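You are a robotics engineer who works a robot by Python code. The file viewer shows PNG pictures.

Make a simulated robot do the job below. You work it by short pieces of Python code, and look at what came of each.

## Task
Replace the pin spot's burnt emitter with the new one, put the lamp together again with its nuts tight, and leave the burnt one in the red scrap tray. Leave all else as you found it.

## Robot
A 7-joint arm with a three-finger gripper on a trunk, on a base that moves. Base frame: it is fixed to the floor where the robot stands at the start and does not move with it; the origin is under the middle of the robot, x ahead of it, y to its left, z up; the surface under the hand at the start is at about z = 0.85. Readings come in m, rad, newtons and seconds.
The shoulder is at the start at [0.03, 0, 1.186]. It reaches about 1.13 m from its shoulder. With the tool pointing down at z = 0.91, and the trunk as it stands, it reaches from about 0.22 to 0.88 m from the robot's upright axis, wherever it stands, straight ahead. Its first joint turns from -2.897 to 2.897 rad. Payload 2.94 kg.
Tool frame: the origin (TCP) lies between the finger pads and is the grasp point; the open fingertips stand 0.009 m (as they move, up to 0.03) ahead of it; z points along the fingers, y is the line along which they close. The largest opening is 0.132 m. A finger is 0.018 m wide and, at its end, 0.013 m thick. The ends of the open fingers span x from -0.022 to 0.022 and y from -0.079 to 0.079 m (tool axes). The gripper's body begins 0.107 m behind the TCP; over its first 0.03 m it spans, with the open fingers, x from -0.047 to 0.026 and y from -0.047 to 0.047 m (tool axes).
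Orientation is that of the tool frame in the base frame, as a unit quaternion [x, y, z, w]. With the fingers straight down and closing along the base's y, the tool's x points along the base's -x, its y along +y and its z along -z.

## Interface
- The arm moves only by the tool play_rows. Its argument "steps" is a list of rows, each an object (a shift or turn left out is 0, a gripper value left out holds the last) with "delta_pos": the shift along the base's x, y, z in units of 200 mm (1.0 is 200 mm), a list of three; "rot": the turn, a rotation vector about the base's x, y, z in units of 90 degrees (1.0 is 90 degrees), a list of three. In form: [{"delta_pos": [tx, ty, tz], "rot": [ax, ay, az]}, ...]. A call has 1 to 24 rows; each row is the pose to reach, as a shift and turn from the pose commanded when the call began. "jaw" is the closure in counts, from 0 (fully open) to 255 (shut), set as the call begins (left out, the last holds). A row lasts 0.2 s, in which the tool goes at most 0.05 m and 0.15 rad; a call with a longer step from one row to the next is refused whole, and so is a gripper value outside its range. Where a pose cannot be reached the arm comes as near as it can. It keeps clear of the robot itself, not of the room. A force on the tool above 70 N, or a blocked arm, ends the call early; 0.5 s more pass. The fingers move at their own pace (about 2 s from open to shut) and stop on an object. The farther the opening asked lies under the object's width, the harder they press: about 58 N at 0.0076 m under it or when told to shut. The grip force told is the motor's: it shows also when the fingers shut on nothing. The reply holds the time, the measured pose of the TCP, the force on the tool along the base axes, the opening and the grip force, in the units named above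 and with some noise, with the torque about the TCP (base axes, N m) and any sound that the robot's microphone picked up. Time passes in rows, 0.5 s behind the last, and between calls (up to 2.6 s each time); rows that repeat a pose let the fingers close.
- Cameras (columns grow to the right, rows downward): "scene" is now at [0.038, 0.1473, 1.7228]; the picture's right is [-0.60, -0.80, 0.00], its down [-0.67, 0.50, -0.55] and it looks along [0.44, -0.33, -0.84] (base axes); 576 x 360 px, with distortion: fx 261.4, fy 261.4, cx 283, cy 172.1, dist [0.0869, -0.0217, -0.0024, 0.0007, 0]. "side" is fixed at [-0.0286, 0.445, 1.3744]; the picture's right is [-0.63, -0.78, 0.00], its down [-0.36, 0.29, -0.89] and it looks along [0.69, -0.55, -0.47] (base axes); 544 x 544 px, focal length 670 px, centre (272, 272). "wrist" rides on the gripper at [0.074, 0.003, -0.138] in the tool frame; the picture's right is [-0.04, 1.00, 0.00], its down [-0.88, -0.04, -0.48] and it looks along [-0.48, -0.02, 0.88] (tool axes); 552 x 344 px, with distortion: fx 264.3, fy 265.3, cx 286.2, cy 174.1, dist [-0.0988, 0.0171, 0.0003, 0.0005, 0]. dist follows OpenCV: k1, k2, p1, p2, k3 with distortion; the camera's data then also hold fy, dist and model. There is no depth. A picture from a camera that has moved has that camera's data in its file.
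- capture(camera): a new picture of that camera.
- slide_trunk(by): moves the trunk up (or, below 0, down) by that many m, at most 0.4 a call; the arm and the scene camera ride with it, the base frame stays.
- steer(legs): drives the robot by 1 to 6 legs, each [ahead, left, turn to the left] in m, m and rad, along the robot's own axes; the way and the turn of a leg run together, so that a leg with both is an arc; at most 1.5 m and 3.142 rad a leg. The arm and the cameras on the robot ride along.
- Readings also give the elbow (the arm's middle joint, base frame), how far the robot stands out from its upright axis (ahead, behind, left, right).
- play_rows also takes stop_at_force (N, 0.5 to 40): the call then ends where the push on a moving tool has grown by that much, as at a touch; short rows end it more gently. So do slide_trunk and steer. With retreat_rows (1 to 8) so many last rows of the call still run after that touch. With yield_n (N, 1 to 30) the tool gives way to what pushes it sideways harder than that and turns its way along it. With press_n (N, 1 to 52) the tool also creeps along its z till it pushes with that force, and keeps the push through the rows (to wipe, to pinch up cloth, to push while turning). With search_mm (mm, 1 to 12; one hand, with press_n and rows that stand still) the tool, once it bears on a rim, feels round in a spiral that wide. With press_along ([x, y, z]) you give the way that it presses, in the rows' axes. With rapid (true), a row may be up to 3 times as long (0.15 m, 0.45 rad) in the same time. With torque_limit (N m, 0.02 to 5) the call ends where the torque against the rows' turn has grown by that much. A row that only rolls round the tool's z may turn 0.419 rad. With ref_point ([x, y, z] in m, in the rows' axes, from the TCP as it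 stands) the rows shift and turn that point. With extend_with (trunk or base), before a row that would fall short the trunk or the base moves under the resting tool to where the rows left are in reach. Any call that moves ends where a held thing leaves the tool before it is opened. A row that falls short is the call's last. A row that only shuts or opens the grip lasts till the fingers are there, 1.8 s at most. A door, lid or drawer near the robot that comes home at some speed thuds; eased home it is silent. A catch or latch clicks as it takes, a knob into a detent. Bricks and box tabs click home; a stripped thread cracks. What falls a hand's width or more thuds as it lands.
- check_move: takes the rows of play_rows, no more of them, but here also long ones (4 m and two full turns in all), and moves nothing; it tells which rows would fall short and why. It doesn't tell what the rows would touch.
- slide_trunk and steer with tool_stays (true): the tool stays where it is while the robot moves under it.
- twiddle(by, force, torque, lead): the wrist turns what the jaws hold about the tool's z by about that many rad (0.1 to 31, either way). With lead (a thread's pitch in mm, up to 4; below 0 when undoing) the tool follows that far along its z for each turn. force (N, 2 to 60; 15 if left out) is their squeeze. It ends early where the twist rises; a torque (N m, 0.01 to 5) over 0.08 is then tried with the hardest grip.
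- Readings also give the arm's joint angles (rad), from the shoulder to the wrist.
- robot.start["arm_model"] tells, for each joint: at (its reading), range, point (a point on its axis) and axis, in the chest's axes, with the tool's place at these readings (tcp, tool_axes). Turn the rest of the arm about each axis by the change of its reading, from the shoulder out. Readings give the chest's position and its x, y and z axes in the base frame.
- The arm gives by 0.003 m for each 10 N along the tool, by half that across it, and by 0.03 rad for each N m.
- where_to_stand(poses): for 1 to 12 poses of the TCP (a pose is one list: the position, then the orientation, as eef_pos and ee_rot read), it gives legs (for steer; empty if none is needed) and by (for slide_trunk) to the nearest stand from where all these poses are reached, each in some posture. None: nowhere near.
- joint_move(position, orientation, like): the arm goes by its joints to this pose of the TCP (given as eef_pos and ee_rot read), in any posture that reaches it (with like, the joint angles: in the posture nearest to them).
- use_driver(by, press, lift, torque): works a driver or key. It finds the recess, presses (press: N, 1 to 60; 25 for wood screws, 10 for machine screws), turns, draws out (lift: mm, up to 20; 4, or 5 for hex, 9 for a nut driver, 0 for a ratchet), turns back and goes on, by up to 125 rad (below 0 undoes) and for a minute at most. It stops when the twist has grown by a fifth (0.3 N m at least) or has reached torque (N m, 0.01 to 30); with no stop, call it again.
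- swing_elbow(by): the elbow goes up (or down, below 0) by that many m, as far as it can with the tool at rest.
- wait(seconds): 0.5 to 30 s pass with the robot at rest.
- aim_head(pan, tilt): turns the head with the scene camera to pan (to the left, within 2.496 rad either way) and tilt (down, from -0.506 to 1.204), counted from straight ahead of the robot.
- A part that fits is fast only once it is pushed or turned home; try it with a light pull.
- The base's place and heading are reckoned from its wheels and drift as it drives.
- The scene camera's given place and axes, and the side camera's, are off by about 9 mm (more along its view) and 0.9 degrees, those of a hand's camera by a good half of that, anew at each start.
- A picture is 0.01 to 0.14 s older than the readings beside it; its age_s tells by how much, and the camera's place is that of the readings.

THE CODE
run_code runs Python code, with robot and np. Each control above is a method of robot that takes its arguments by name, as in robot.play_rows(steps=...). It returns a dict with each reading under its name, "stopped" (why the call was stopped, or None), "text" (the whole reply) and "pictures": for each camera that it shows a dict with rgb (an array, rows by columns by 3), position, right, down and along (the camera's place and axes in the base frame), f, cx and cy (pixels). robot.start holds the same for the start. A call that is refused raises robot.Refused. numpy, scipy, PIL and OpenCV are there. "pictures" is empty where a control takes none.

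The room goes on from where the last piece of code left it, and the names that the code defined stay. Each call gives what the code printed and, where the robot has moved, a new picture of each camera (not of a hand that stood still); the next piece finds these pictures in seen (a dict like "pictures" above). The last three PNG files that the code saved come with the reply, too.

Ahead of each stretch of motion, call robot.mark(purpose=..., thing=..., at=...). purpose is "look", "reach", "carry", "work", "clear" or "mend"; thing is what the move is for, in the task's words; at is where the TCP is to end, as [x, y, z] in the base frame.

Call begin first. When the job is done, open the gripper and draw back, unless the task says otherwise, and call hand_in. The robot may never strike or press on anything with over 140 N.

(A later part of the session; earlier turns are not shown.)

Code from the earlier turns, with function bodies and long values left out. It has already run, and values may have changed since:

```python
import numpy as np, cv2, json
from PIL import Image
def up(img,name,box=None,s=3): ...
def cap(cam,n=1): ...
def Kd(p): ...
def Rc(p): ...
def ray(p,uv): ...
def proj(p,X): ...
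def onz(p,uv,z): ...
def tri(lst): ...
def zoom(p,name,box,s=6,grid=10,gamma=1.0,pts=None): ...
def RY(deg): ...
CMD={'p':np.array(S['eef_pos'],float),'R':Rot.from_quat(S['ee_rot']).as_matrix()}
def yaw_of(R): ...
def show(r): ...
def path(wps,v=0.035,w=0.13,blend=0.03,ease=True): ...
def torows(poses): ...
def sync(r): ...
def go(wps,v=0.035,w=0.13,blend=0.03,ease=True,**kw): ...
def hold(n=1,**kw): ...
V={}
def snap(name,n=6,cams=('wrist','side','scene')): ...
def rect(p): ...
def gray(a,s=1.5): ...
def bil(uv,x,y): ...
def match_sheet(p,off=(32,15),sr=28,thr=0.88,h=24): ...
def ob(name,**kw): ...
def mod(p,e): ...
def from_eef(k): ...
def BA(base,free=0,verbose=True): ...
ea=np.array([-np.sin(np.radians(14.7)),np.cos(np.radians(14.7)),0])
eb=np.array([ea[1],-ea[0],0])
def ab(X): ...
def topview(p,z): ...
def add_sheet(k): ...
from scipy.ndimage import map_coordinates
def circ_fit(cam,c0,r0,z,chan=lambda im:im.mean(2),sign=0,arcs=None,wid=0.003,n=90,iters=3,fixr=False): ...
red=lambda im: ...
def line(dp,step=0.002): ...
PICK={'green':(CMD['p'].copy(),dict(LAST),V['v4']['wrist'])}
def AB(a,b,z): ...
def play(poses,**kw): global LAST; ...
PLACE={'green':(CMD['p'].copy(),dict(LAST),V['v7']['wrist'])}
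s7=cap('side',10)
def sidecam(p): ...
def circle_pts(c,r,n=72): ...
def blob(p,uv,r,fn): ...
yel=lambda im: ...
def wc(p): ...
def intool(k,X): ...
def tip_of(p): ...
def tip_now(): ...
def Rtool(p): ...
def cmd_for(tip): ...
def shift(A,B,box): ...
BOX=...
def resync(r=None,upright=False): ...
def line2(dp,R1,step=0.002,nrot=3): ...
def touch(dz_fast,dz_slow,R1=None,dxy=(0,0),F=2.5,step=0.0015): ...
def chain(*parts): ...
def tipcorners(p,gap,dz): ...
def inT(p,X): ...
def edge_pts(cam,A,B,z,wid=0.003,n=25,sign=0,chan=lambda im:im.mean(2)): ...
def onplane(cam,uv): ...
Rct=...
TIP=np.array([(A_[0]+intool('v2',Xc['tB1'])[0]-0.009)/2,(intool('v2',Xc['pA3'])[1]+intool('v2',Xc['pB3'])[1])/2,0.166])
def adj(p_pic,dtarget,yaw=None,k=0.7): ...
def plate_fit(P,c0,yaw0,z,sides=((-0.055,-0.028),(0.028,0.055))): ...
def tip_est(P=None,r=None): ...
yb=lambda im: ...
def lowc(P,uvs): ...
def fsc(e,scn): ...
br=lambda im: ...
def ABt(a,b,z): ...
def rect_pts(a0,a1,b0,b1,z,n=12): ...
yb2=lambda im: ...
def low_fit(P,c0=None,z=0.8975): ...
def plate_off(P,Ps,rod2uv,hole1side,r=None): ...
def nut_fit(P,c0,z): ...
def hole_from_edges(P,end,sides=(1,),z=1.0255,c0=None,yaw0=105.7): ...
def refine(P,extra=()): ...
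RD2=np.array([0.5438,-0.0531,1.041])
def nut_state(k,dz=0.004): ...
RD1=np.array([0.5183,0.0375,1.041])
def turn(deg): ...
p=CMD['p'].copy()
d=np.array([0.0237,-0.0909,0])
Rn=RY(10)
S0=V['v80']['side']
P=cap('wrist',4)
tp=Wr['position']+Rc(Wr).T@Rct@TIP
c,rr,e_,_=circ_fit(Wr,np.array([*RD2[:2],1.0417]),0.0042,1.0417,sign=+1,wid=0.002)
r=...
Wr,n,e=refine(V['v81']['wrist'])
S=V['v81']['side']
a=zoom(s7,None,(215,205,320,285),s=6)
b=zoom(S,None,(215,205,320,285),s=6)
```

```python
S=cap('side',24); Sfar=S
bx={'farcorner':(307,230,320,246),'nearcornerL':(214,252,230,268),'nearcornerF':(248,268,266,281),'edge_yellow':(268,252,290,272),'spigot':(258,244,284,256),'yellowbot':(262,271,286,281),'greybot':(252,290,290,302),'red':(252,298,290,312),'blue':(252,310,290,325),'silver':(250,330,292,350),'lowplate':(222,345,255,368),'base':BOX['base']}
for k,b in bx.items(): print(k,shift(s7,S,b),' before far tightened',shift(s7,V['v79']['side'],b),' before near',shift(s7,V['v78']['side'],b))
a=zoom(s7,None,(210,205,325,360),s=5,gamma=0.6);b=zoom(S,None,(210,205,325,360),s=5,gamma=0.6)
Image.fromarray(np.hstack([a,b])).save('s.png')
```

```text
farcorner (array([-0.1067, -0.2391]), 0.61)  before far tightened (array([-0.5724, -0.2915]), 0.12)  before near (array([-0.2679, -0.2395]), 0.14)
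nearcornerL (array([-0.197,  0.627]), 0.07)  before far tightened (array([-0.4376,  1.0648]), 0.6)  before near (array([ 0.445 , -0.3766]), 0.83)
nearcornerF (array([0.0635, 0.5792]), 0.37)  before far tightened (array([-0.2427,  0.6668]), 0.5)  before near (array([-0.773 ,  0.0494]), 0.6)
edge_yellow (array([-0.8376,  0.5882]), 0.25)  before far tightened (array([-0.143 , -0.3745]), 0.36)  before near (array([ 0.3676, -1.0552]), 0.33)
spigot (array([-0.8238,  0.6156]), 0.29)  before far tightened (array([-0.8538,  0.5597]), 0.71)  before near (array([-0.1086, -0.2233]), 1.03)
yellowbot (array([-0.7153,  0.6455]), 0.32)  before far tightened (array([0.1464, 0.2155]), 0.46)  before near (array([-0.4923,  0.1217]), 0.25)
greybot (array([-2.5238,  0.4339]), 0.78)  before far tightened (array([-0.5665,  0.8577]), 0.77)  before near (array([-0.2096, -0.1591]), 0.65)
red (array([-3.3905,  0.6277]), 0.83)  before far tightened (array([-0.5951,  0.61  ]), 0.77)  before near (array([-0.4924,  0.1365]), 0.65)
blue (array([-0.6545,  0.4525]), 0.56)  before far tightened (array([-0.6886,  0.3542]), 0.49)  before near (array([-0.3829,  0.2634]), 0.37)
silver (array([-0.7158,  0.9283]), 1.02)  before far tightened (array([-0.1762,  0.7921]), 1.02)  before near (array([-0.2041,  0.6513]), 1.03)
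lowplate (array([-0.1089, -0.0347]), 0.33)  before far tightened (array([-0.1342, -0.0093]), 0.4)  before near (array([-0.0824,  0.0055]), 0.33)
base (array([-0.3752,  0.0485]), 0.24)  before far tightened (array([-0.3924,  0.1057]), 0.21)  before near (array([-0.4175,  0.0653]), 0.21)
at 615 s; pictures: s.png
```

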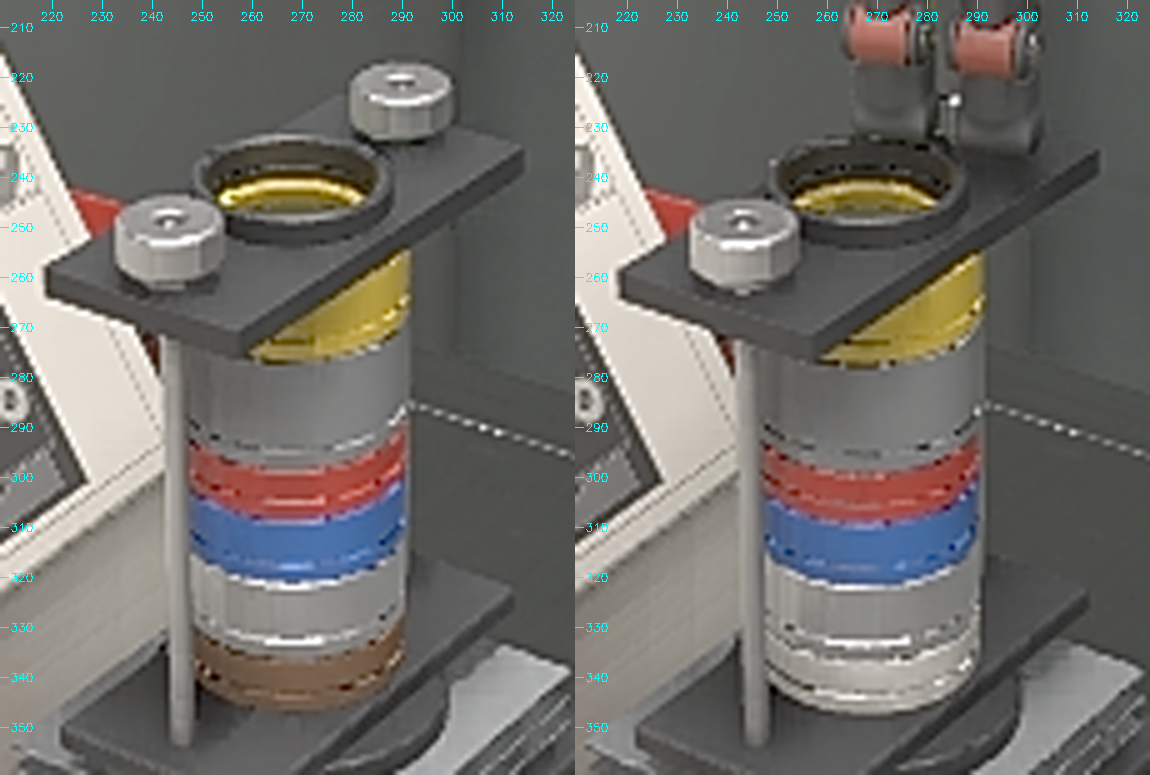

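```python
print(PLACE['green'],PICK['green'])
robot.mark(purpose='reach',thing='green ring with orange cap',at=[0.5130,0.2170,0.8831])
p=CMD['p'].copy(); g=np.array([0.5155,0.2194,0.932])
wps=[(np.array([p[0],p[1],1.108]),RY(28)),(np.array([0.522,0.135,1.108]),RY(-40)),(np.array([g[0],g[1],1.02]),RY(-72)),(g,RY(-75))]
ps=path(wps,0.035,0.13,0.025,True)
print(len(ps)); 
for q,R in ps: print(np.round(q,3),round(yaw_of(R)))
```

```text
(array([0.5155, 0.2194, 0.8821]), {'stopped': "stopped in row 10: the force on the tool changed by as much as was asked; the commanded pose now lies on the row's line, as far along as the tool got", 'text': "time: 16.9\neef_pos: [0.5138, 0.2177, 0.8831]\nee_rot: [0.61, 0.793, -0.001, 0.0]\nft_force: [0.9, 1.1, 0.0]\nwrist_torque: [0.01, -0.02, -0.03]\nfinger_gap: 0.0556\ngripper_force: 33.6\njoint angles: [-0.422, 0.351, 0.604, 1.665, -0.002, 0.518, 1.737]\nelbow: [0.2913, 0.1148, 1.4928]\njoints allow a turn about the tool's z of: [1.222, -4.712]\ntrunk travel left (down, up): [-0.25, 0.29]\nrobot x, y, heading: [-0.0006, -0.0035, -0.001]\nstands out: [0.578, 0.27, 0.313, 0.27]\nchest position: [0.0055, 0.0036, 1.1853]\nchest axes: [[1.0, 0.0, -0.0045], [0.0, 1.0, -0.0027], [0.0045, 0.0027, 1.0]]\nhead pan, tilt: [-0.648, 0.988]\nstopped in row 10: the force on the tool changed by as much as was asked; the commanded pose now lies on the row's line, as far along as the tool got", 'time': 16.9, 'eef_pos': [0.5138, 0.2177, 0.8831], 'ee_rot': [0.61, 0.793, -0.001, 0.0], 'ft_force': [0.9, 1.1, 0.0], 'wrist_torque': [0.01, -0.02, -0.03], 'finger_gap': 0.0556, 'gripper_force': 33.6, 'joint angles': [-0.422, 0.351, 0.604, 1.665, -0.002, 0.518, 1.737], 'elbow': [0.2913, 0.1148, 1.4928], "joints allow a turn about the tool's z of": [1.222, -4.712], 'trunk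 travel left (down, up)': [-0.25, 0.29], 'robot x, y, heading': [-0.0006, -0.0035, -0.001], 'stands out': [0.578, 0.27, 0.313, 0.27], 'chest position': [0.0055, 0.0036, 1.1853], 'chest axes': [[1.0, 0.0, -0.0045], [0.0, 1.0, -0.0027], [0.0045, 0.0027, 1.0]], 'head pan, tilt': [-0.648, 0.988], 'stopped in row 10': "the force on the tool changed by as much as was asked; the commanded pose now lies on the row's line, as far along as the tool got", 'pictures': {}}, {'position': array([0.4976, 0.2885, 1.0207]), 'right': array([ 0.9763,  0.2163, -0.0022]), 'down': array([ 0.1911, -0.8572,  0.4782]), 'along': array([ 0.1016, -0.4673, -0.8782]), 'f': 264.3, 'cx': 286.2, 'cy': 174.1, 'fy': 265.3, 'dist': array([-0.0988,  0.0171,  0.0003,  0.0005,  0.    ]), 'model': 'radial', 'age_s': 0.034, 'rgb': array([[[ 31,  30,  28],
        [ 30,  29,  27],
        [ 30,  30,  28],
        ...,
        [ 76,  76,  73],
        [ 76,  76,  73],
        [ 75,  75,  72]],

       [[ 31,  30,  29],
        [ 31,  30,  28],
        [ 30,  29,  27],
        ...,
        [ 72,  72,  70],
        [ 72,  72,  69],
        [ 72,  72,  69]],

       [[ 31,  30,  29],
        [ 30,  29,  28],
        [ 30,  29,  27],
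        ...,
        [ 71,  71,  68],
        [ 71,  72,  69],
        [ 71,  72,  69]],

       ...,

       [[  4,  27,  41],
        [  4,  26,  40],
        [  5,  24,  36],
        ...,
        [198, 192, 180],
        [198, 191, 179],
        [198, 192, 178]],

       [[  3,  26,  40],
        [  4,  24,  38],
        [  9,  25,  35],
        ...,
        [197, 192, 179],
        [197, 191, 178],
        [198, 192, 179]],

       [[  3,  25,  40],
        [  5,  24,  37],
        [ 24,  37,  45],
        ...,
        [197, 192, 179],
        [197, 192, 179],
        [197, 192, 179]]], shape=(344, 552, 3), dtype=uint8), 'reading': {'stopped': None, 'taken': ''}}) (array([ 0.5326, -0.0036,  1.059 ]), {'stopped': None, 'text': "time: 10.1\neef_pos: [0.5317, -0.0048, 1.0593]\nee_rot: [0.61, 0.793, -0.001, 0.0]\nft_force: [-2.5, 0.2, -0.8]\nmean force: [-0.54, 0.12, 0.13]\nwrist_torque: [0.01, -0.04, 0.06]\nfinger_gap: 0.0556\ngripper_force: 33.0\njoint angles: [0.012, 0.072, 0.457, 1.787, -0.002, 0.822, 1.3]\nelbow: [0.1955, -0.0043, 1.5813]\njoints allow a turn about the tool's z of: [1.571, -4.189]\ntrunk travel left (down, up): [-0.25, 0.29]\nrobot x, y, heading: [-0.0006, -0.0035, -0.001]\nstands out: [0.583, 0.27, 0.271, 0.27]\nchest position: [0.0045, 0.0014, 1.1855]\nchest axes: [[1.0, 0.0, -0.0038], [0.0, 1.0, -0.0008], [0.0038, 0.0008, 1.0]]\nhead pan, tilt: [-0.648, 0.988]", 'time': 10.1, 'eef_pos': [0.5317, -0.0048, 1.0593], 'ee_rot': [0.61, 0.793, -0.001, 0.0], 'ft_force': [-2.5, 0.2, -0.8], 'mean force': [-0.54, 0.12, 0.13], 'wrist_torque': [0.01, -0.04, 0.06], 'finger_gap': 0.0556, 'gripper_force': 33.0, 'joint angles': [0.012, 0.072, 0.457, 1.787, -0.002, 0.822, 1.3], 'elbow': [0.1955, -0.0043, 1.5813], "joints allow a turn about the tool's z of": [1.571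, -4.189], 'trunk travel left (down, up)': [-0.25, 0.29], 'robot x, y, heading': [-0.0006, -0.0035, -0.001], 'stands out': [0.583, 0.27, 0.271, 0.27], 'chest position': [0.0045, 0.0014, 1.1855], 'chest axes': [[1.0, 0.0, -0.0038], [0.0, 1.0, -0.0008], [0.0038, 0.0008, 1.0]], 'head pan, tilt': [-0.648, 0.988], 'pictures': {}}, {'position': array([0.5152, 0.0651, 1.1966]), 'right': array([ 0.9769,  0.2134, -0.0027]), 'down': array([ 0.189 , -0.8596,  0.4748]), 'along': array([ 0.099 , -0.4644, -0.8801]), 'f': 264.3, 'cx': 286.2, 'cy': 174.1, 'fy': 265.3, 'dist': array([-0.0988,  0.0171,  0.0003,  0.0005,  0.    ]), 'model': 'radial', 'age_s': 0.049, 'rgb': array([[[ 12,   7,   5],
        [ 12,   7,   4],
        [ 12,   7,   4],
        ...,
        [185, 181, 169],
        [187, 181, 169],
        [186, 181, 169]],

       [[ 12,   6,   4],
        [ 12,   6,   4],
        [ 12,   7,   4],
        ...,
        [188, 184, 172],
        [186, 181, 169],
        [186, 181, 169]],

       [[ 12,   6,   4],
        [ 12,   7,   4],
        [ 12,   7,   4],
        ...,
        [188, 183, 171],
        [186, 181, 169],
        [186, 181, 169]],

       ...,

       [[ 36,  39,  38],
        [ 36,  39,  37],
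        [ 37,  40,  37],
        ...,
        [ 43,  46,  43],
        [ 43,  47,  44],
        [ 44,  47,  44]],

       [[ 36,  38,  37],
        [ 36,  39,  37],
        [ 36,  40,  37],
        ...,
        [ 43,  46,  43],
        [ 43,  46,  44],
        [ 43,  46,  44]],

       [[ 36,  39,  37],
        [ 36,  39,  37],
        [ 36,  39,  37],
        ...,
        [ 43,  46,  44],
        [ 43,  46,  44],
        [ 44,  46,  44]]], shape=(344, 552, 3), dtype=uint8), 'reading': {'stopped': None, 'taken': ''}})
19
[ 0.546 -0.05   1.083] 31
[ 0.545 -0.044  1.106] 26
[ 0.543 -0.025  1.108] 19
[ 0.54  -0.005  1.108] 11
[0.538 0.015 1.108] 4
[0.535 0.035 1.108] -3
[0.532 0.055 1.108] -10
[0.53  0.075 1.108] -18
[0.527 0.094 1.108] -25
[0.525 0.114 1.108] -32
[0.522 0.134 1.105] -40
[0.521 0.153 1.089] -47
[0.519 0.173 1.069] -54
[0.518 0.192 1.049] -62
[0.516 0.21  1.028] -69
[0.516 0.219 1.   ] -73
[0.516 0.219 0.966] -74
[0.516 0.219 0.942] -75
[0.516 0.219 0.932] -75
at 615 s; pictures: none, as the robot has not moved
```

```python
r=play(ps,jaw=116)
snap('v82',12)
P=V['v82']['wrist']; Wr,n,e=refine(P); tp=Wr['position']+Rc(Wr).T@Rct@TIP
print(n,e,'tip',tp,tip_of(P),'lean',(Rc(Wr).T@Rct)[:2,2])
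S=V['v82']['side']
for k,b in {**bx,'nut1':BOX['nut1'],'nut2':BOX['nut2']}.items():
    if k in('farcorner','nearcornerL','nearcornerF','spigot','nut1','nut2','base','lowplate'): print(k,shift(s7,S,b))
a=zoom(s7,None,(210,205,325,300),s=5,gamma=0.6);b=zoom(S,None,(210,205,325,300),s=5,gamma=0.6)
Image.fromarray(np.hstack([a,b])).save('s.png')
```

```text
t 619.1 pos [0.5118 0.218  0.9309] err mm [-3.7 -1.4 -1.1] yaw -75.0 tilt [ 0.0007 -0.0056] F [0.4, 0.1, -0.7] T [-0.03, 0.02, 0.04] gap 0.0715 gf 0.0 stopped None
  | joints allow a turn about the tool's z of: [1.222, -4.712]
4 [0.5798 0.8485 1.1744 0.7731 1.2483 0.5241] tip [0.513  0.2152 0.9037] [0.5123 0.2166 0.9043] lean [-0.0016 -0.0051]
farcorner (array([0.2286, 0.1248]), 0.12)
nearcornerL (array([-0.1735,  0.59  ]), 0.05)
nearcornerF (array([-0.009 ,  0.6648]), 0.3)
spigot (array([-0.6132,  0.5948]), 0.22)
lowplate (array([-0.1043, -0.0378]), 0.26)
base (array([-0.2642, -0.0347]), 0.18)
nut1 (array([-0.2237,  0.4679]), 0.23)
nut2 (array([-0.2844,  0.1128]), 0.14)
at 619 s; pictures: scene, wrist, side, s.png
```

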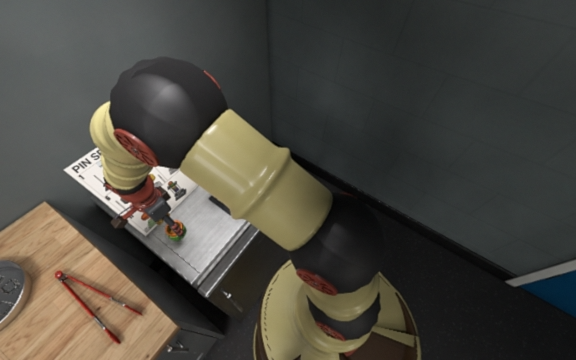

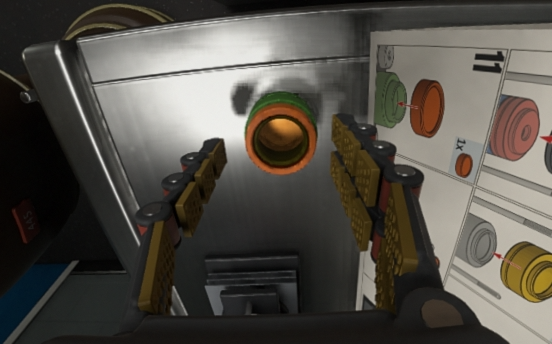

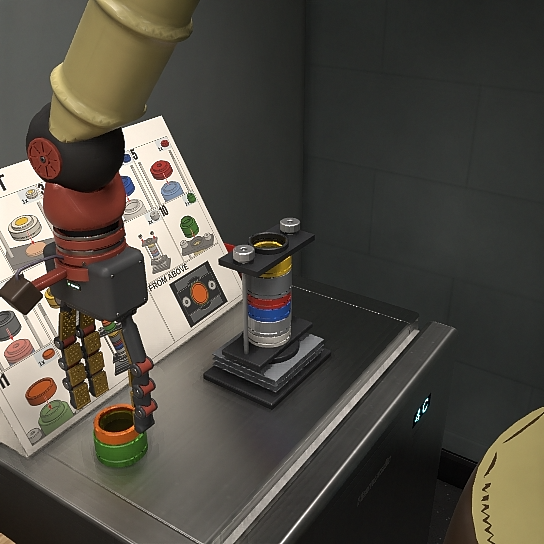

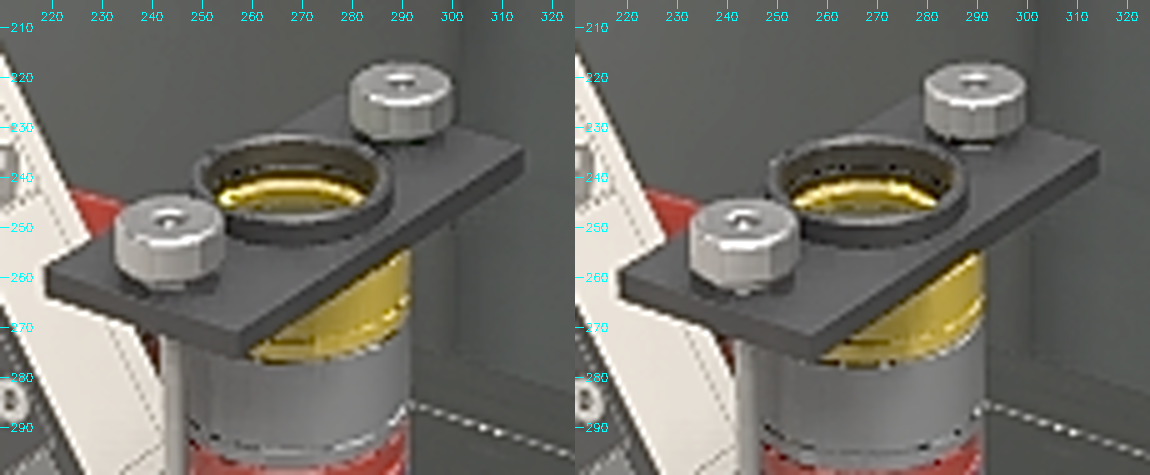

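```python
red=lambda im:im[...,0]
W=wc(P)
for cam_,nm in((W,'raw'),(Wr,'ref')):
    tp_=cam_['position']+Rc(cam_).T@Rct@TIP
    for z in (0.893,0.894,0.895):
        c,rr,e_,pts=circ_fit(cam_,[0.5127,0.2157],0.0208,z,red,+1)
        print(nm,z,c,rr,e_,'tip',tp_,'miss',(c-tp_)[:2]*1e3)
zoom(P,'w.png',(230,80,340,190),s=6,pts=pts)
# how the ring sat in the hand originally
for k in ['v4','v5']:
    Pk=V[k]['wrist'];Wk,n,e=refine(Pk); tk=Wk['position']+Rc(Wk).T@Rct@TIP
    c,rr,e_,_=circ_fit(Wk,tk,0.0208,tk[2]+0.038,red,+1); print(k,n,tk,c,rr,e_)
```

```text
raw 0.893 [0.5135 0.2166 0.893 ] 0.02081353739963812 8.036065903126687e-05 tip [0.5123 0.2166 0.9043] miss [1.2343 0.0668]
raw 0.894 [0.5135 0.217  0.894 ] 0.02069359969786784 7.608373971496919e-05 tip [0.5123 0.2166 0.9043] miss [1.16   0.4655]
raw 0.895 [0.5134 0.2174 0.895 ] 0.020582198588824475 8.205798150703707e-05 tip [0.5123 0.2166 0.9043] miss [1.0712 0.8579]
ref 0.893 [0.5141 0.2155 0.893 ] 0.02075114924929188 7.965195865931515e-05 tip [0.513  0.2152 0.9037] miss [1.1835 0.2716]
ref 0.894 [0.5141 0.2159 0.894 ] 0.020635483744768077 7.827515233858884e-05 tip [0.513  0.2152 0.9037] miss [1.1036 0.6753]
ref 0.895 [0.514  0.2163 0.895 ] 0.020522357703116396 8.280778238969194e-05 tip [0.513  0.2152 0.9037] miss [1.0222 1.069 ]
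v4 10 [ 0.531  -0.0074  1.0327] [ 0.5306 -0.007   1.0707] 0.0207777949522261 7.937552429642183e-05
v5 11 [ 0.5315 -0.0071  1.048 ] [ 0.531  -0.0067  1.086 ] 0.020784458666821177 8.214104707071276e-05
at 619 s; pictures: w.png
```

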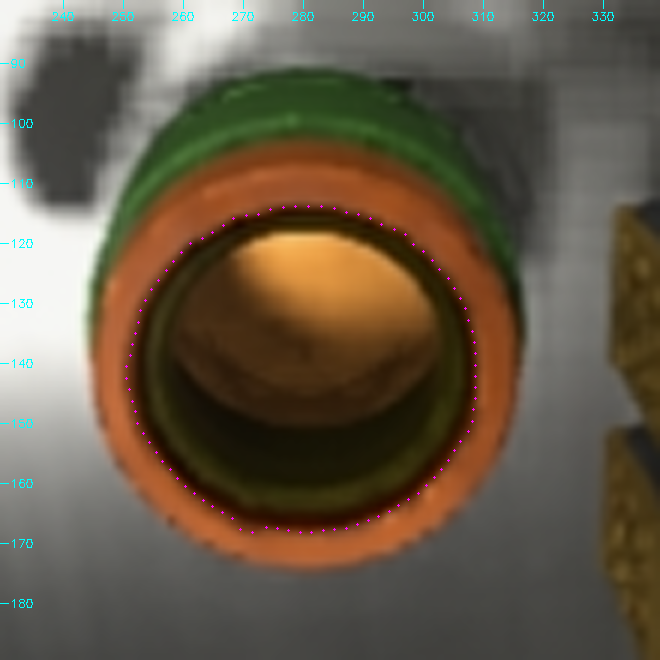

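```python
r=go([(np.array([0.5163,0.2196,0.8840]),RY(-75))],v=0.018)
P=cap('wrist',4); W=wc(P); tp_=tip_of(P)
c,rr,e_,pts=circ_fit(W,[0.5135,0.2166],0.0208,0.8935,red,+1); miss=(c-tp_)[:2]
print('tip',tp_,'ring',c,rr,'miss',miss*1e3)
if np.linalg.norm(miss)<0.002:
    r=hold(3,jaw=158)
snap('v83')
P=V['v83']['wrist']; W=wc(P); tp_=tip_of(P)
for dz in (0.035,0.036,0.037):
    c,rr,e_,pts=circ_fit(W,tp_,0.0208,tp_[2]+dz,red,+1); print(dz,tp_,c,rr,(c-tp_)*1e3)
zoom(V['v83']['side'],'s.png',(60,360,190,490),s=6)
```

```text
t 620.5 pos [0.5148 0.2194 0.8842] err mm [-1.5 -0.2  0.2] yaw -75.0 tilt [ 0.0007 -0.0056] F [0.6, -0.7, -0.5] T [-0.01, 0.0, -0.01] gap 0.0715 gf 0.1 stopped None
  | joints allow a turn about the tool's z of: [1.222, -4.712]
tip [0.5124 0.216  0.8568] ring [0.5121 0.2162 0.8935] 0.020619303101180743 miss [-0.3335  0.2605]
t 622.1 pos [0.512  0.2187 0.8848] err mm [-4.3 -0.9  0.8] yaw -75.0 tilt [-0.0033 -0.0076] F [-0.5, 0.6, 1.2] T [-0.02, 0.01, -0.03] gap 0.0557 gf 32.9 stopped None
  | mean force: [0.16, -0.19, 0.05]
  | joints allow a turn about the tool's z of: [1.222, -4.712]
0.035 [0.5116 0.2159 0.8574] [0.5114 0.2162 0.8924] 0.020816270172467576 [-0.2643  0.2781 35.    ]
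0.036 [0.5116 0.2159 0.8574] [0.5113 0.2167 0.8934] 0.020652437914238216 [-0.3356  0.8304 36.    ]
0.037 [0.5116 0.2159 0.8574] [0.5112 0.2173 0.8944] 0.020498869594793023 [-0.4363  1.378  37.    ]
at 622 s; pictures: scene, wrist, side, s.png
```

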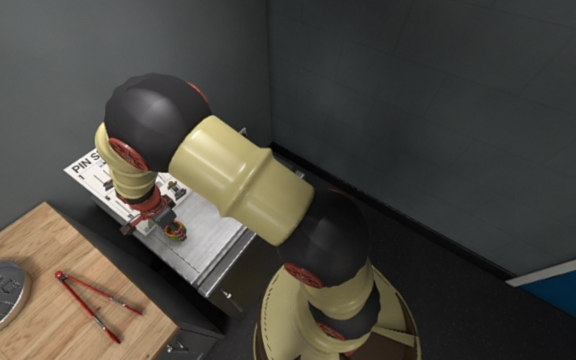

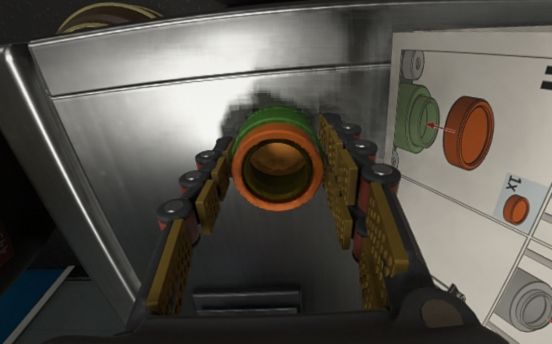

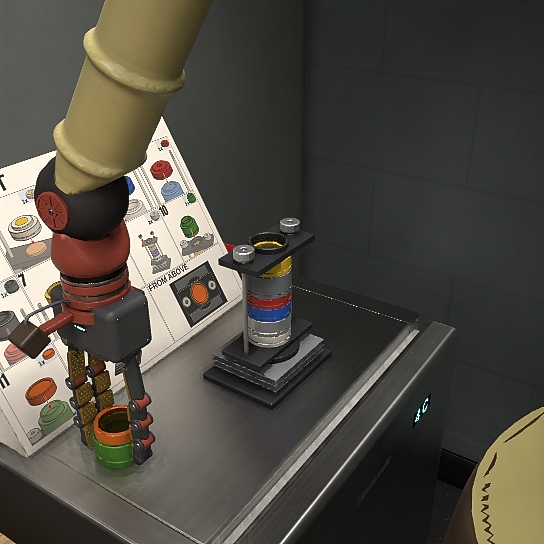

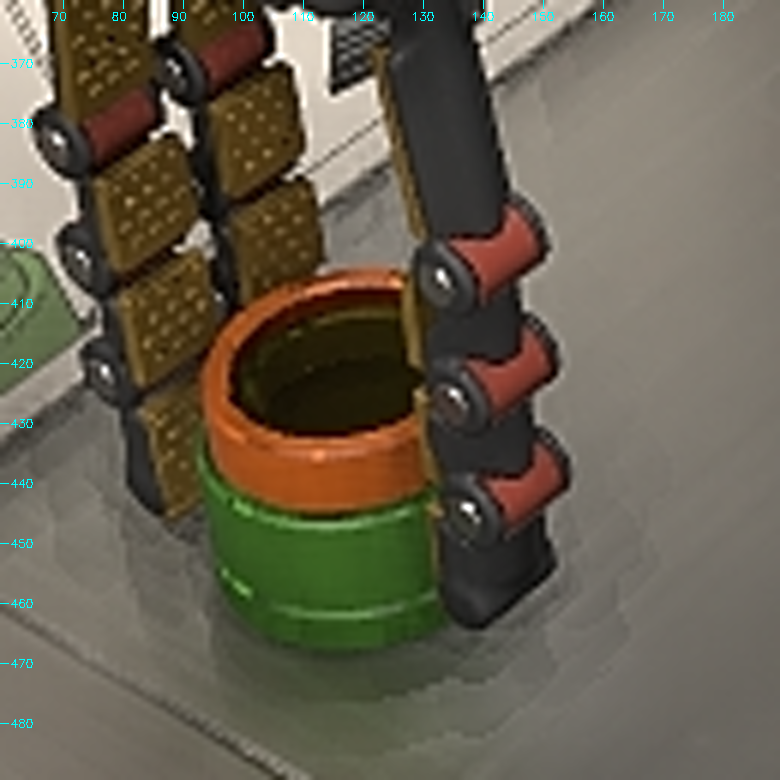

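```python
robot.mark(purpose='carry',thing='green ring with orange cap',at=[0.5315,-0.0050,1.0620])
p=CMD['p'].copy(); g=np.array([0.5328,-0.0038,1.0735])
wps=[(np.array([p[0],p[1],1.00]),None),(np.array([0.521,0.15,1.112]),None),(np.array([g[0],g[1],1.112]),None),(g,RY(-75))]
ps=path(wps,0.032,0.13,0.025,True)
print(np.round([q for q,R in ps],3))
r=play(ps)
snap('v84',10)
P=V['v84']['wrist']; Wr,n,e=refine(P); tp=Wr['position']+Rc(Wr).T@Rct@TIP
print(n,e,'tip',tp,tip_of(P),'lean',(Rc(Wr).T@Rct)[:2,2])
c,rr,e_,pts=circ_fit(Wr,tp,0.0208,tp[2]+0.035,red,+1); print('orange',c,rr,e_)
cn,rr,e_,pts2=circ_fit(Wr,RD1,0.0042,1.0408,sign=+1,wid=0.002); print('near nut',cn,rr,e_)
Image.fromarray(np.hstack([zoom(V['v5']['wrist'],None,(200,20,360,240),s=4,gamma=.7),zoom(P,None,(200,20,360,240),s=4,gamma=.7,pts=np.vstack([pts,pts2]))])).save('w.png')
Image.fromarray(np.hstack([zoom(V['v5']['side'],None,(205,160,330,290),s=5,gamma=.7),zoom(V['v84']['side'],None,(205,160,330,290),s=5,gamma=.7)])).save('s.png')
```

```text
[[ 0.516  0.22   0.899]
 [ 0.516  0.22   0.93 ]
 [ 0.516  0.22   0.96 ]
 [ 0.516  0.218  0.99 ]
 [ 0.517  0.209  1.018]
 [ 0.518  0.193  1.043]
 [ 0.519  0.177  1.069]
 [ 0.52   0.16   1.095]
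 [ 0.522  0.139  1.11 ]
 [ 0.524  0.109  1.112]
 [ 0.526  0.079  1.112]
 [ 0.529  0.049  1.112]
 [ 0.531  0.018  1.112]
 [ 0.533 -0.002  1.102]
 [ 0.533 -0.004  1.083]
 [ 0.533 -0.004  1.074]]
t 625.7 pos [ 0.532  -0.004   1.0741] err mm [-0.8 -0.2  0.6] yaw -75.0 tilt [-0.0033 -0.0076] F [-0.5, 0.5, -1.1] T [-0.01, 0.04, 0.0] gap 0.0557 gf 33.0 stopped None
  | joints allow a turn about the tool's z of: [1.571, -4.189]
11 [ 0.5325  0.7645  0.6596  2.2768  0.1292 -2.6098] tip [ 0.5318 -0.006   1.0466] [ 0.531  -0.0048  1.0467] lean [-0.0024 -0.009 ]
orange [ 0.5315 -0.0057  1.0816] 0.02087573222680195 7.890174024921537e-05
near nut [0.518  0.0377 1.0408] 0.004373893190189276 8.140068757300171e-05
at 626 s; pictures: scene, wrist, side, w.png, s.png
```

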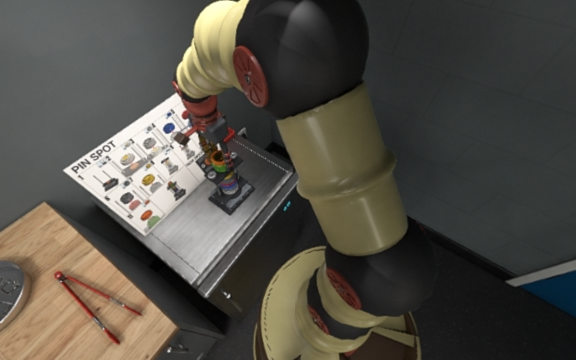

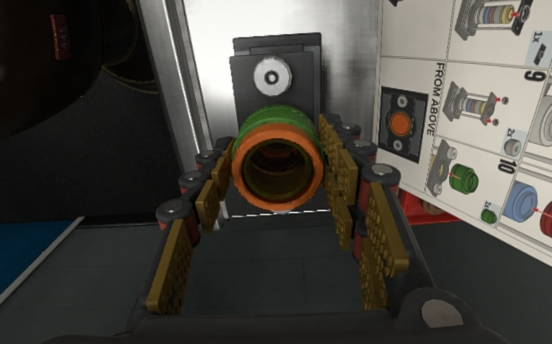

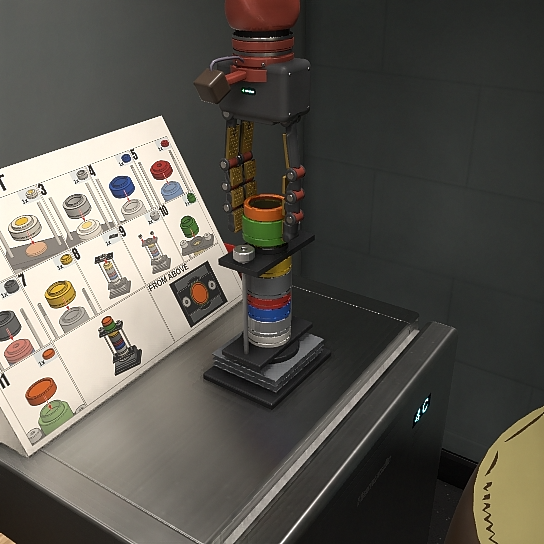

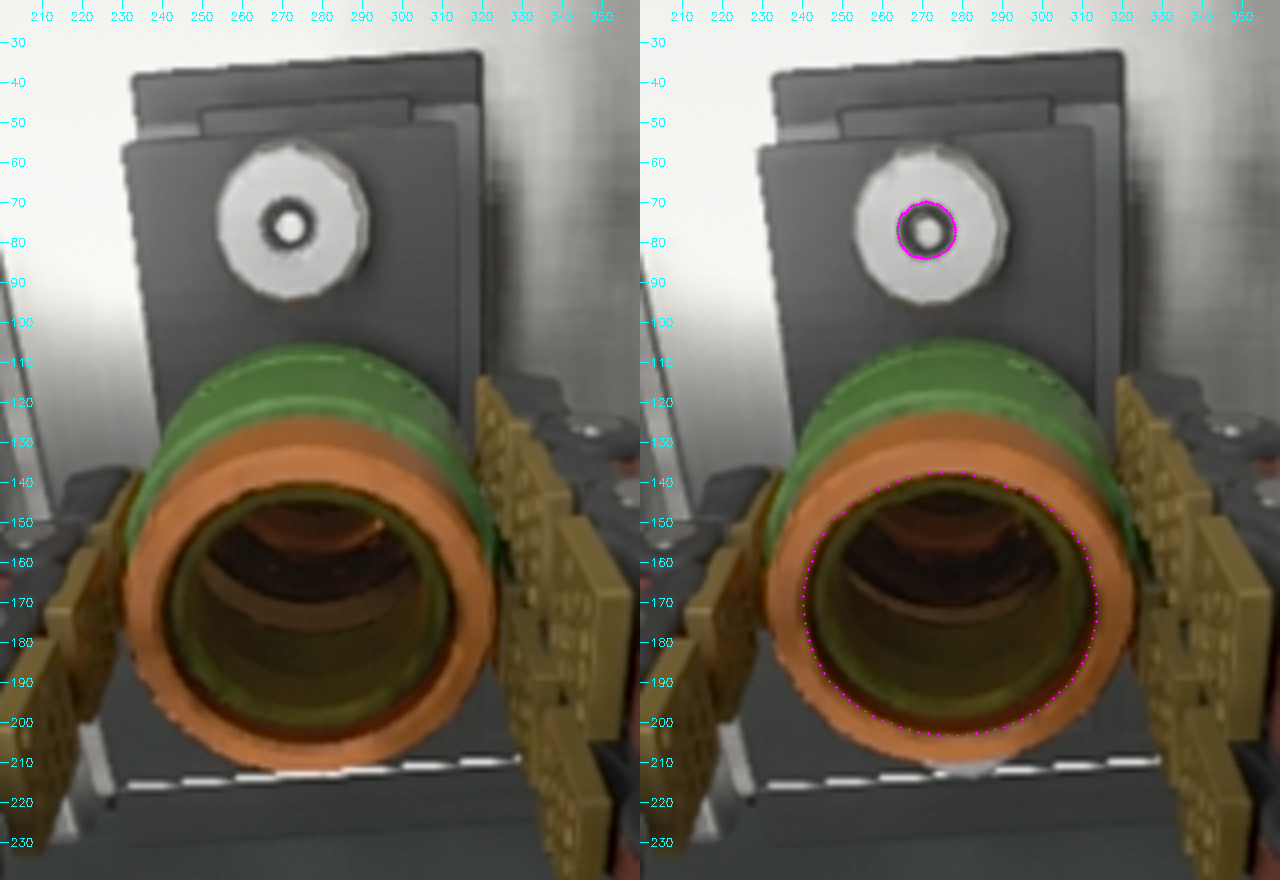

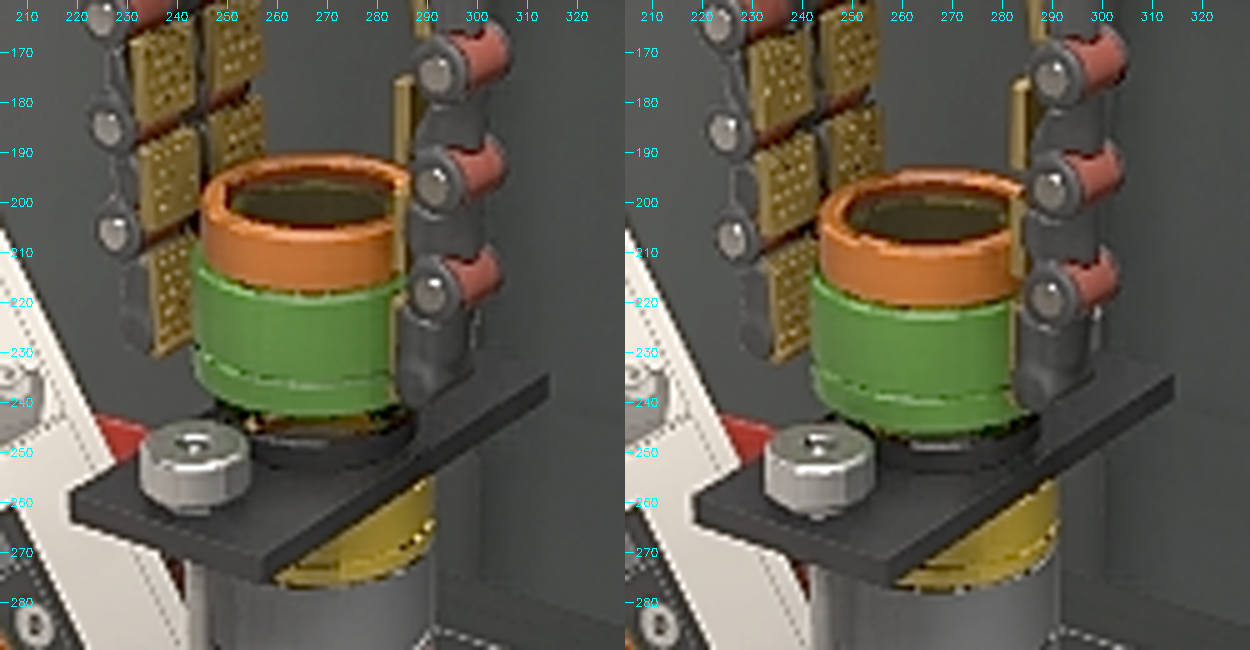

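```python
def edge_pts(cam,P0,P1,nrm,z,wid=0.003,n=25,sign=0):
    img=cv2.GaussianBlur(cam['rgb'].astype(np.float32).mean(2),(0,0),0.6); out=[]
    for t in np.linspace(0,1,n):
        q=P0+(P1-P0)*t; ds=np.linspace(-wid,wid,61); Q=q+ds[:,None]*nrm
        uv=proj(cam,np.c_[Q,np.full(61,z)]); I=map_coordinates(img,[uv[:,1],uv[:,0]],order=3); g=np.gradient(I); g=np.abs(g) if sign==0 else g*sign
        out.append(ds[1+g[1:-1].argmax()])
    return np.median(out),np.std(out)
C=np.array([0.5308,-0.0077]); A=np.array(ea[:2]); B=np.array(eb[:2])
for k,zp,zn in (('v4',1.0255,1.0413),('v5',1.0255,1.0413),('v84',1.0248,1.0408)):
    Pk=V[k]['wrist'];Wk,n,e=refine(Pk); tk=Wk['position']+Rc(Wk).T@Rct@TIP
    cn,rr,e_,_=circ_fit(Wk,RD1,0.0042,zn,sign=+1,wid=0.002)
    cL=onz(Wk,[230.5 if k!='v84' else 229.5,56],zp); cR=onz(Wk,[313,51],zp)
    cL=np.ravel(cL);cR=np.ravel(cR)
    aL=(cL[:2]-C)@A; bL=(cL[:2]-C)@B; bR=(cR[:2]-C)@B
    eL=edge_pts(Wk,C+0.032*A-0.0285*B,C+0.06*A-0.0285*B,B,zp,sign=-1)
    eE=edge_pts(Wk,C+0.0645*A-0.025*B,C+0.0645*A-0.015*B,A,zp,sign=+1)
    print(k,'nut',cn,'corners a,b',round(aL,4),round(bL,4),round(bR,4),'left edge',np.round(np.array(eL)*1e3,2),'end edge',np.round(np.array(eE)*1e3,2))
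for k in ['v77','v78','v80','v81']:
    Pk=V[k]['wrist'];Wk,n,e=refine(Pk)
    for r0,sg in ((0.0235,0),):
        c_,rr,e_,pts=circ_fit(Wk,C,r0,1.0325,sign=sg,wid=0.002); print(k,c_,rr,e_)
Pk=V['v77']['wrist'];Wk,n,e=refine(Pk)
c_,rr,e_,pts=circ_fit(Wk,C,0.0235,1.0325,sign=0,wid=0.002)
zoom(Pk,'w.png',(265,30,375,140),s=7,gamma=0.6,pts=pts)
```

```text
v4 nut [0.5178 0.0375 1.0413] corners a,b 0.0597 -0.026 0.0243 left edge [-0.2   0.64] end edge [0.1  1.36]
v5 nut [0.5178 0.0374 1.0413] corners a,b 0.0588 -0.0284 0.0264 left edge [-0.2   0.53] end edge [-0.2   1.29]
v84 nut [0.518  0.0377 1.0408] corners a,b 0.0597 -0.0284 0.0268 left edge [-0.4   0.68] end edge [0.8 0.5]
v77 [ 0.5301 -0.0078  1.0325] 0.022150935224809598 0.00012875346966161223
v78 [ 0.5311 -0.0068  1.0325] 0.02268432074264672 0.00036181028129426626
v80 [ 0.5317 -0.0071  1.0325] 0.02233053667978079 0.0004693716081692039
v81 [ 0.5285 -0.0097  1.0325] 0.023067924685966353 0.0007896241800952452
at 626 s; pictures: w.png
```

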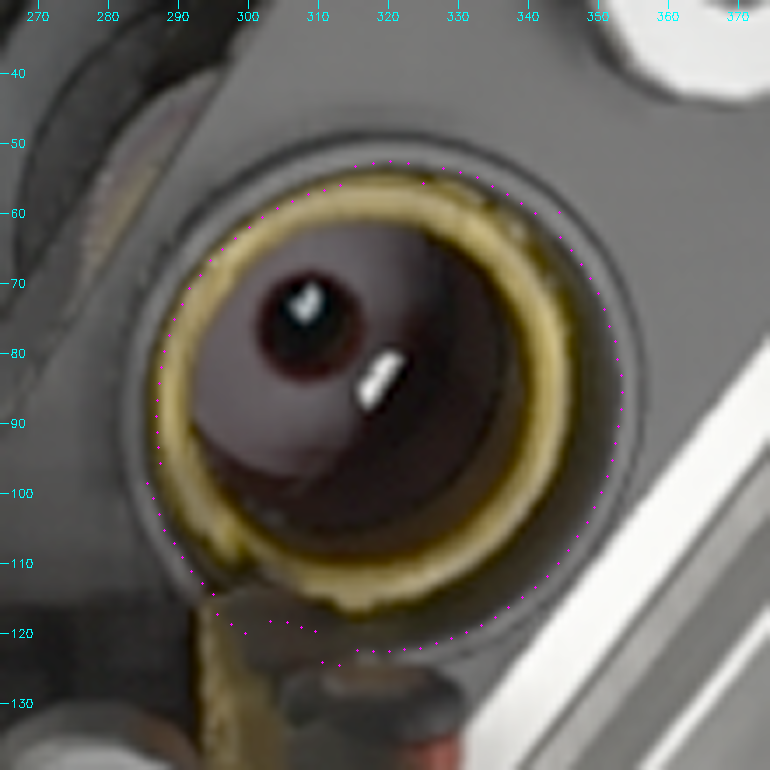

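```python
r=touch(0.0015,0.0115,None,(-0.0008,-0.0008),F=4)
snap('v85',8)
P=V['v85']['wrist']; Wr,n,e=refine(P); tp=Wr['position']+Rc(Wr).T@Rct@TIP
print(n,e,'tip',tp,tip_of(P),'lean',(Rc(Wr).T@Rct)[:2,2])
c,rr,e_,pts=circ_fit(Wr,tp,0.0208,tp[2]+0.035,red,+1); print('orange',c,rr,e_)
Image.fromarray(np.hstack([zoom(V['v4']['side'],None,(205,160,330,290),s=5,gamma=.7),zoom(V['v85']['side'],None,(205,160,330,290),s=5,gamma=.7)])).save('s.png')
```

```text
t 627.7 pos [ 0.5309 -0.0045  1.0627] err mm [-1.1  0.1  2.2] yaw -75.0 tilt [-0.0005 -0.0072] F [0.5, 0.8, 2.5] T [-0.01, 0.03, -0.03] gap 0.0557 gf 33.1 stopped None
  | joints allow a turn about the tool's z of: [1.571, -4.189]
  | heard: snap
10 [-0.8524 -0.3013  0.5427  0.5986  0.0478  0.2971] tip [ 0.5307 -0.0073  1.035 ] [ 0.5315 -0.007   1.0356] lean [-0.0008 -0.0094]
orange [ 0.5303 -0.0069  1.07  ] 0.020897061992875627 0.0001472934285019628
at 628 s; pictures: scene, wrist, side, s.png
```

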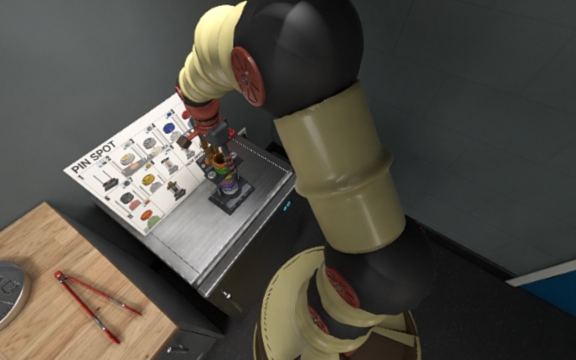

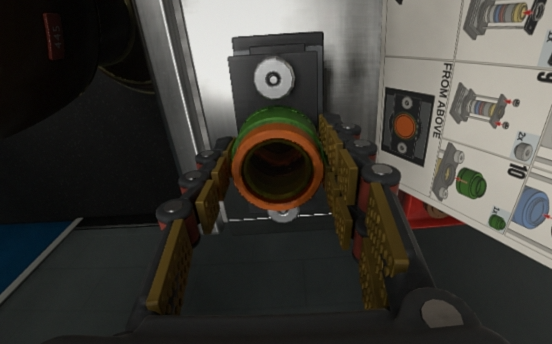

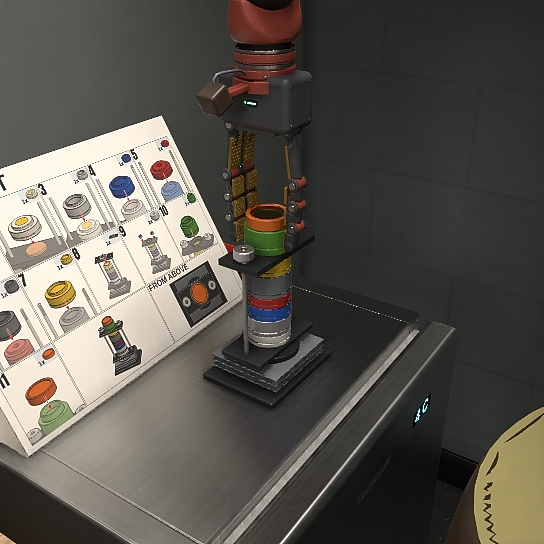

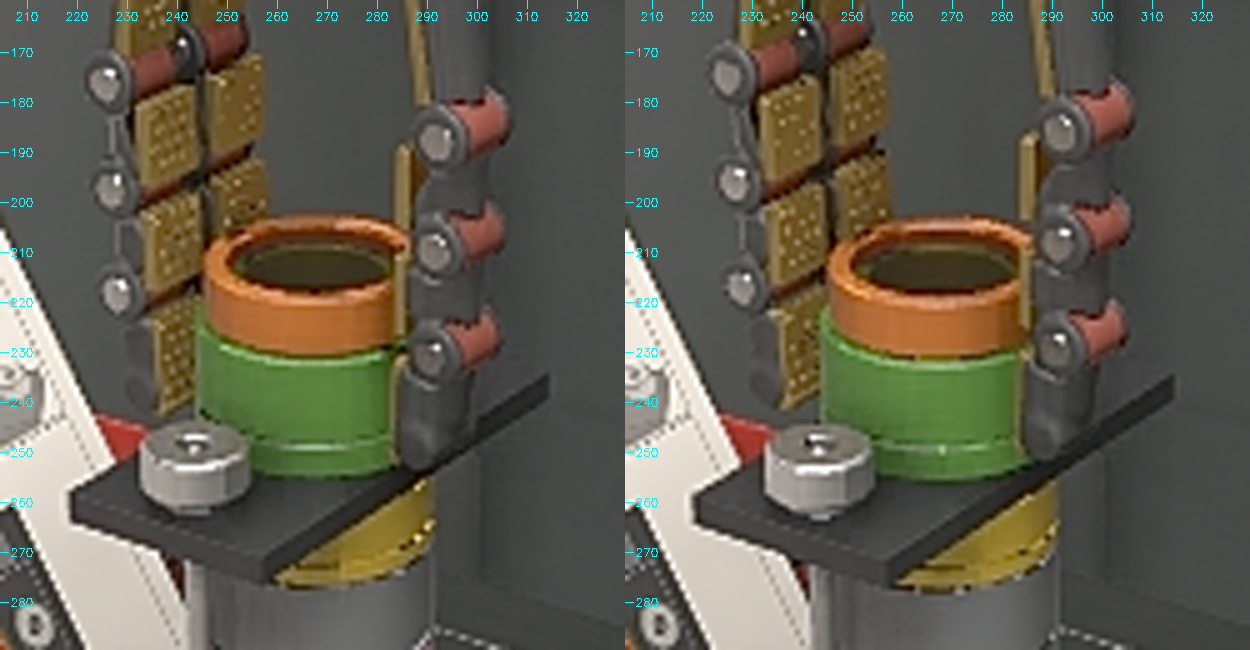

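```python
S=cap('side',16)
b2={'orange_top':(250,200,280,222),'orange_green':(248,224,280,236),'green_bottom':(256,244,280,258),'nearcornerL':bx['nearcornerL'],'farcorner':bx['farcorner'],'nut1':BOX['nut1'],'base':BOX['base']}
for k,b in b2.items(): print(k,shift(V['v4']['side'],S,b))
```

```text
orange_top (array([-0.2854,  0.4937]), 0.27)
orange_green (array([-0.3187,  0.5464]), 0.41)
green_bottom (array([0.5712, 0.4718]), 0.28)
nearcornerL (array([-0.1709,  0.5948]), 0.04)
farcorner (array([0.0687, 0.1889]), 0.08)
nut1 (array([-0.2997,  0.3648]), 0.24)
base (array([-0.2303, -0.0169]), 0.18)
at 628 s; pictures: none, as the robot has not moved
```

```python
robot.mark(purpose='work',thing='green ring with orange cap',at=[0.5309,-0.0045,1.0632])
ps=line([0,0,0.0023],0.0012); ps+=[ps[-1]]*2
r=play(ps)
S1=cap('side',12)
for k,b in b2.items(): print(k,shift(S,S1,b))
```

```text
t 628.6 pos [ 0.5309 -0.0046  1.0627] err mm [-1.1  0.  -0.1] yaw -75.0 tilt [-0.0005 -0.0072] F [-0.2, 2.3, 0.1] T [-0.02, -0.06, 0.03] gap 0.0557 gf 33.3 stopped None
  | mean force: [0.28, 2.62, -0.43]
  | joints allow a turn about the tool's z of: [1.571, -4.189]
orange_top (array([-0.1035, -0.0506]), 0.07)
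orange_green (array([-0.1026, -0.0711]), 0.09)
green_bottom (array([ 0.0036, -0.0306]), 0.12)
nearcornerL (array([ 0.0389, -0.0101]), 0.01)
farcorner (array([ 0.0121, -0.0017]), 0.03)
nut1 (array([ 0.0046, -0.0042]), 0.05)
base (array([-0.031 ,  0.0222]), 0.07)
at 629 s; pictures: scene, wrist, side
```

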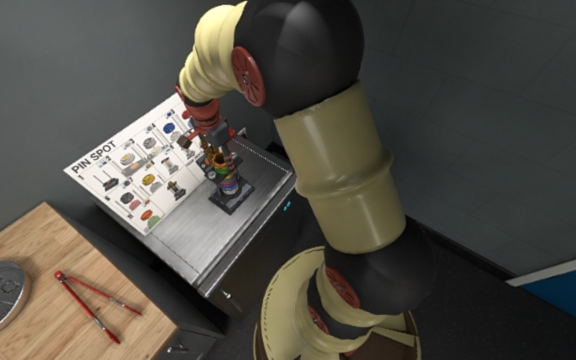

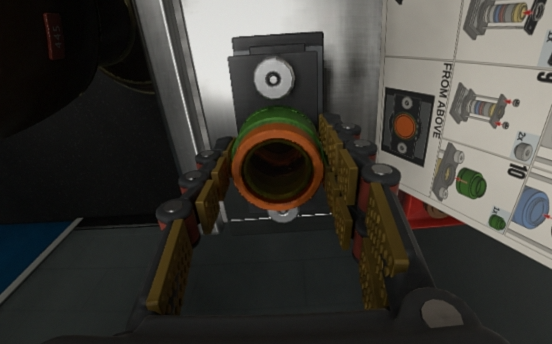

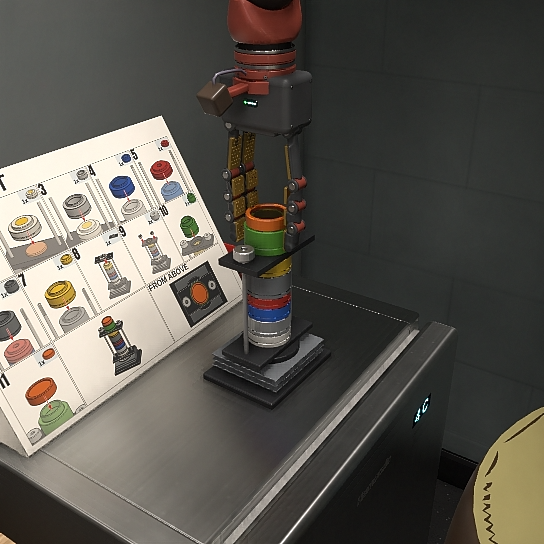

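```python
ps=line([0,-0.0003,0.0025],0.0013); ps+=[ps[-1]]*2
r=play(ps)
S2=cap('side',12)
for k,b in b2.items(): print(k,shift(S,S2,b))
```

```text
t 629.5 pos [ 0.5309 -0.0046  1.0627] err mm [-1.1  0.3 -2.6] yaw -75.0 tilt [-0.0005 -0.0072] F [2.5, 2.6, -7.5] T [0.0, -0.13, 0.01] gap 0.0557 gf 33.0 stopped None
  | mean force: [2.0, 2.89, -7.03]
  | joints allow a turn about the tool's z of: [1.571, -4.189]
orange_top (array([-0.0731, -0.0475]), 0.07)
orange_green (array([-0.0434, -0.0417]), 0.1)
green_bottom (array([ 0.0715, -0.0329]), 0.13)
nearcornerL (array([ 0.0426, -0.0134]), 0.02)
farcorner (array([ 0.0443, -0.0263]), 0.04)
nut1 (array([ 0.0145, -0.0184]), 0.06)
base (array([-0.0076,  0.0217]), 0.06)
at 630 s; pictures: scene, wrist, side
```

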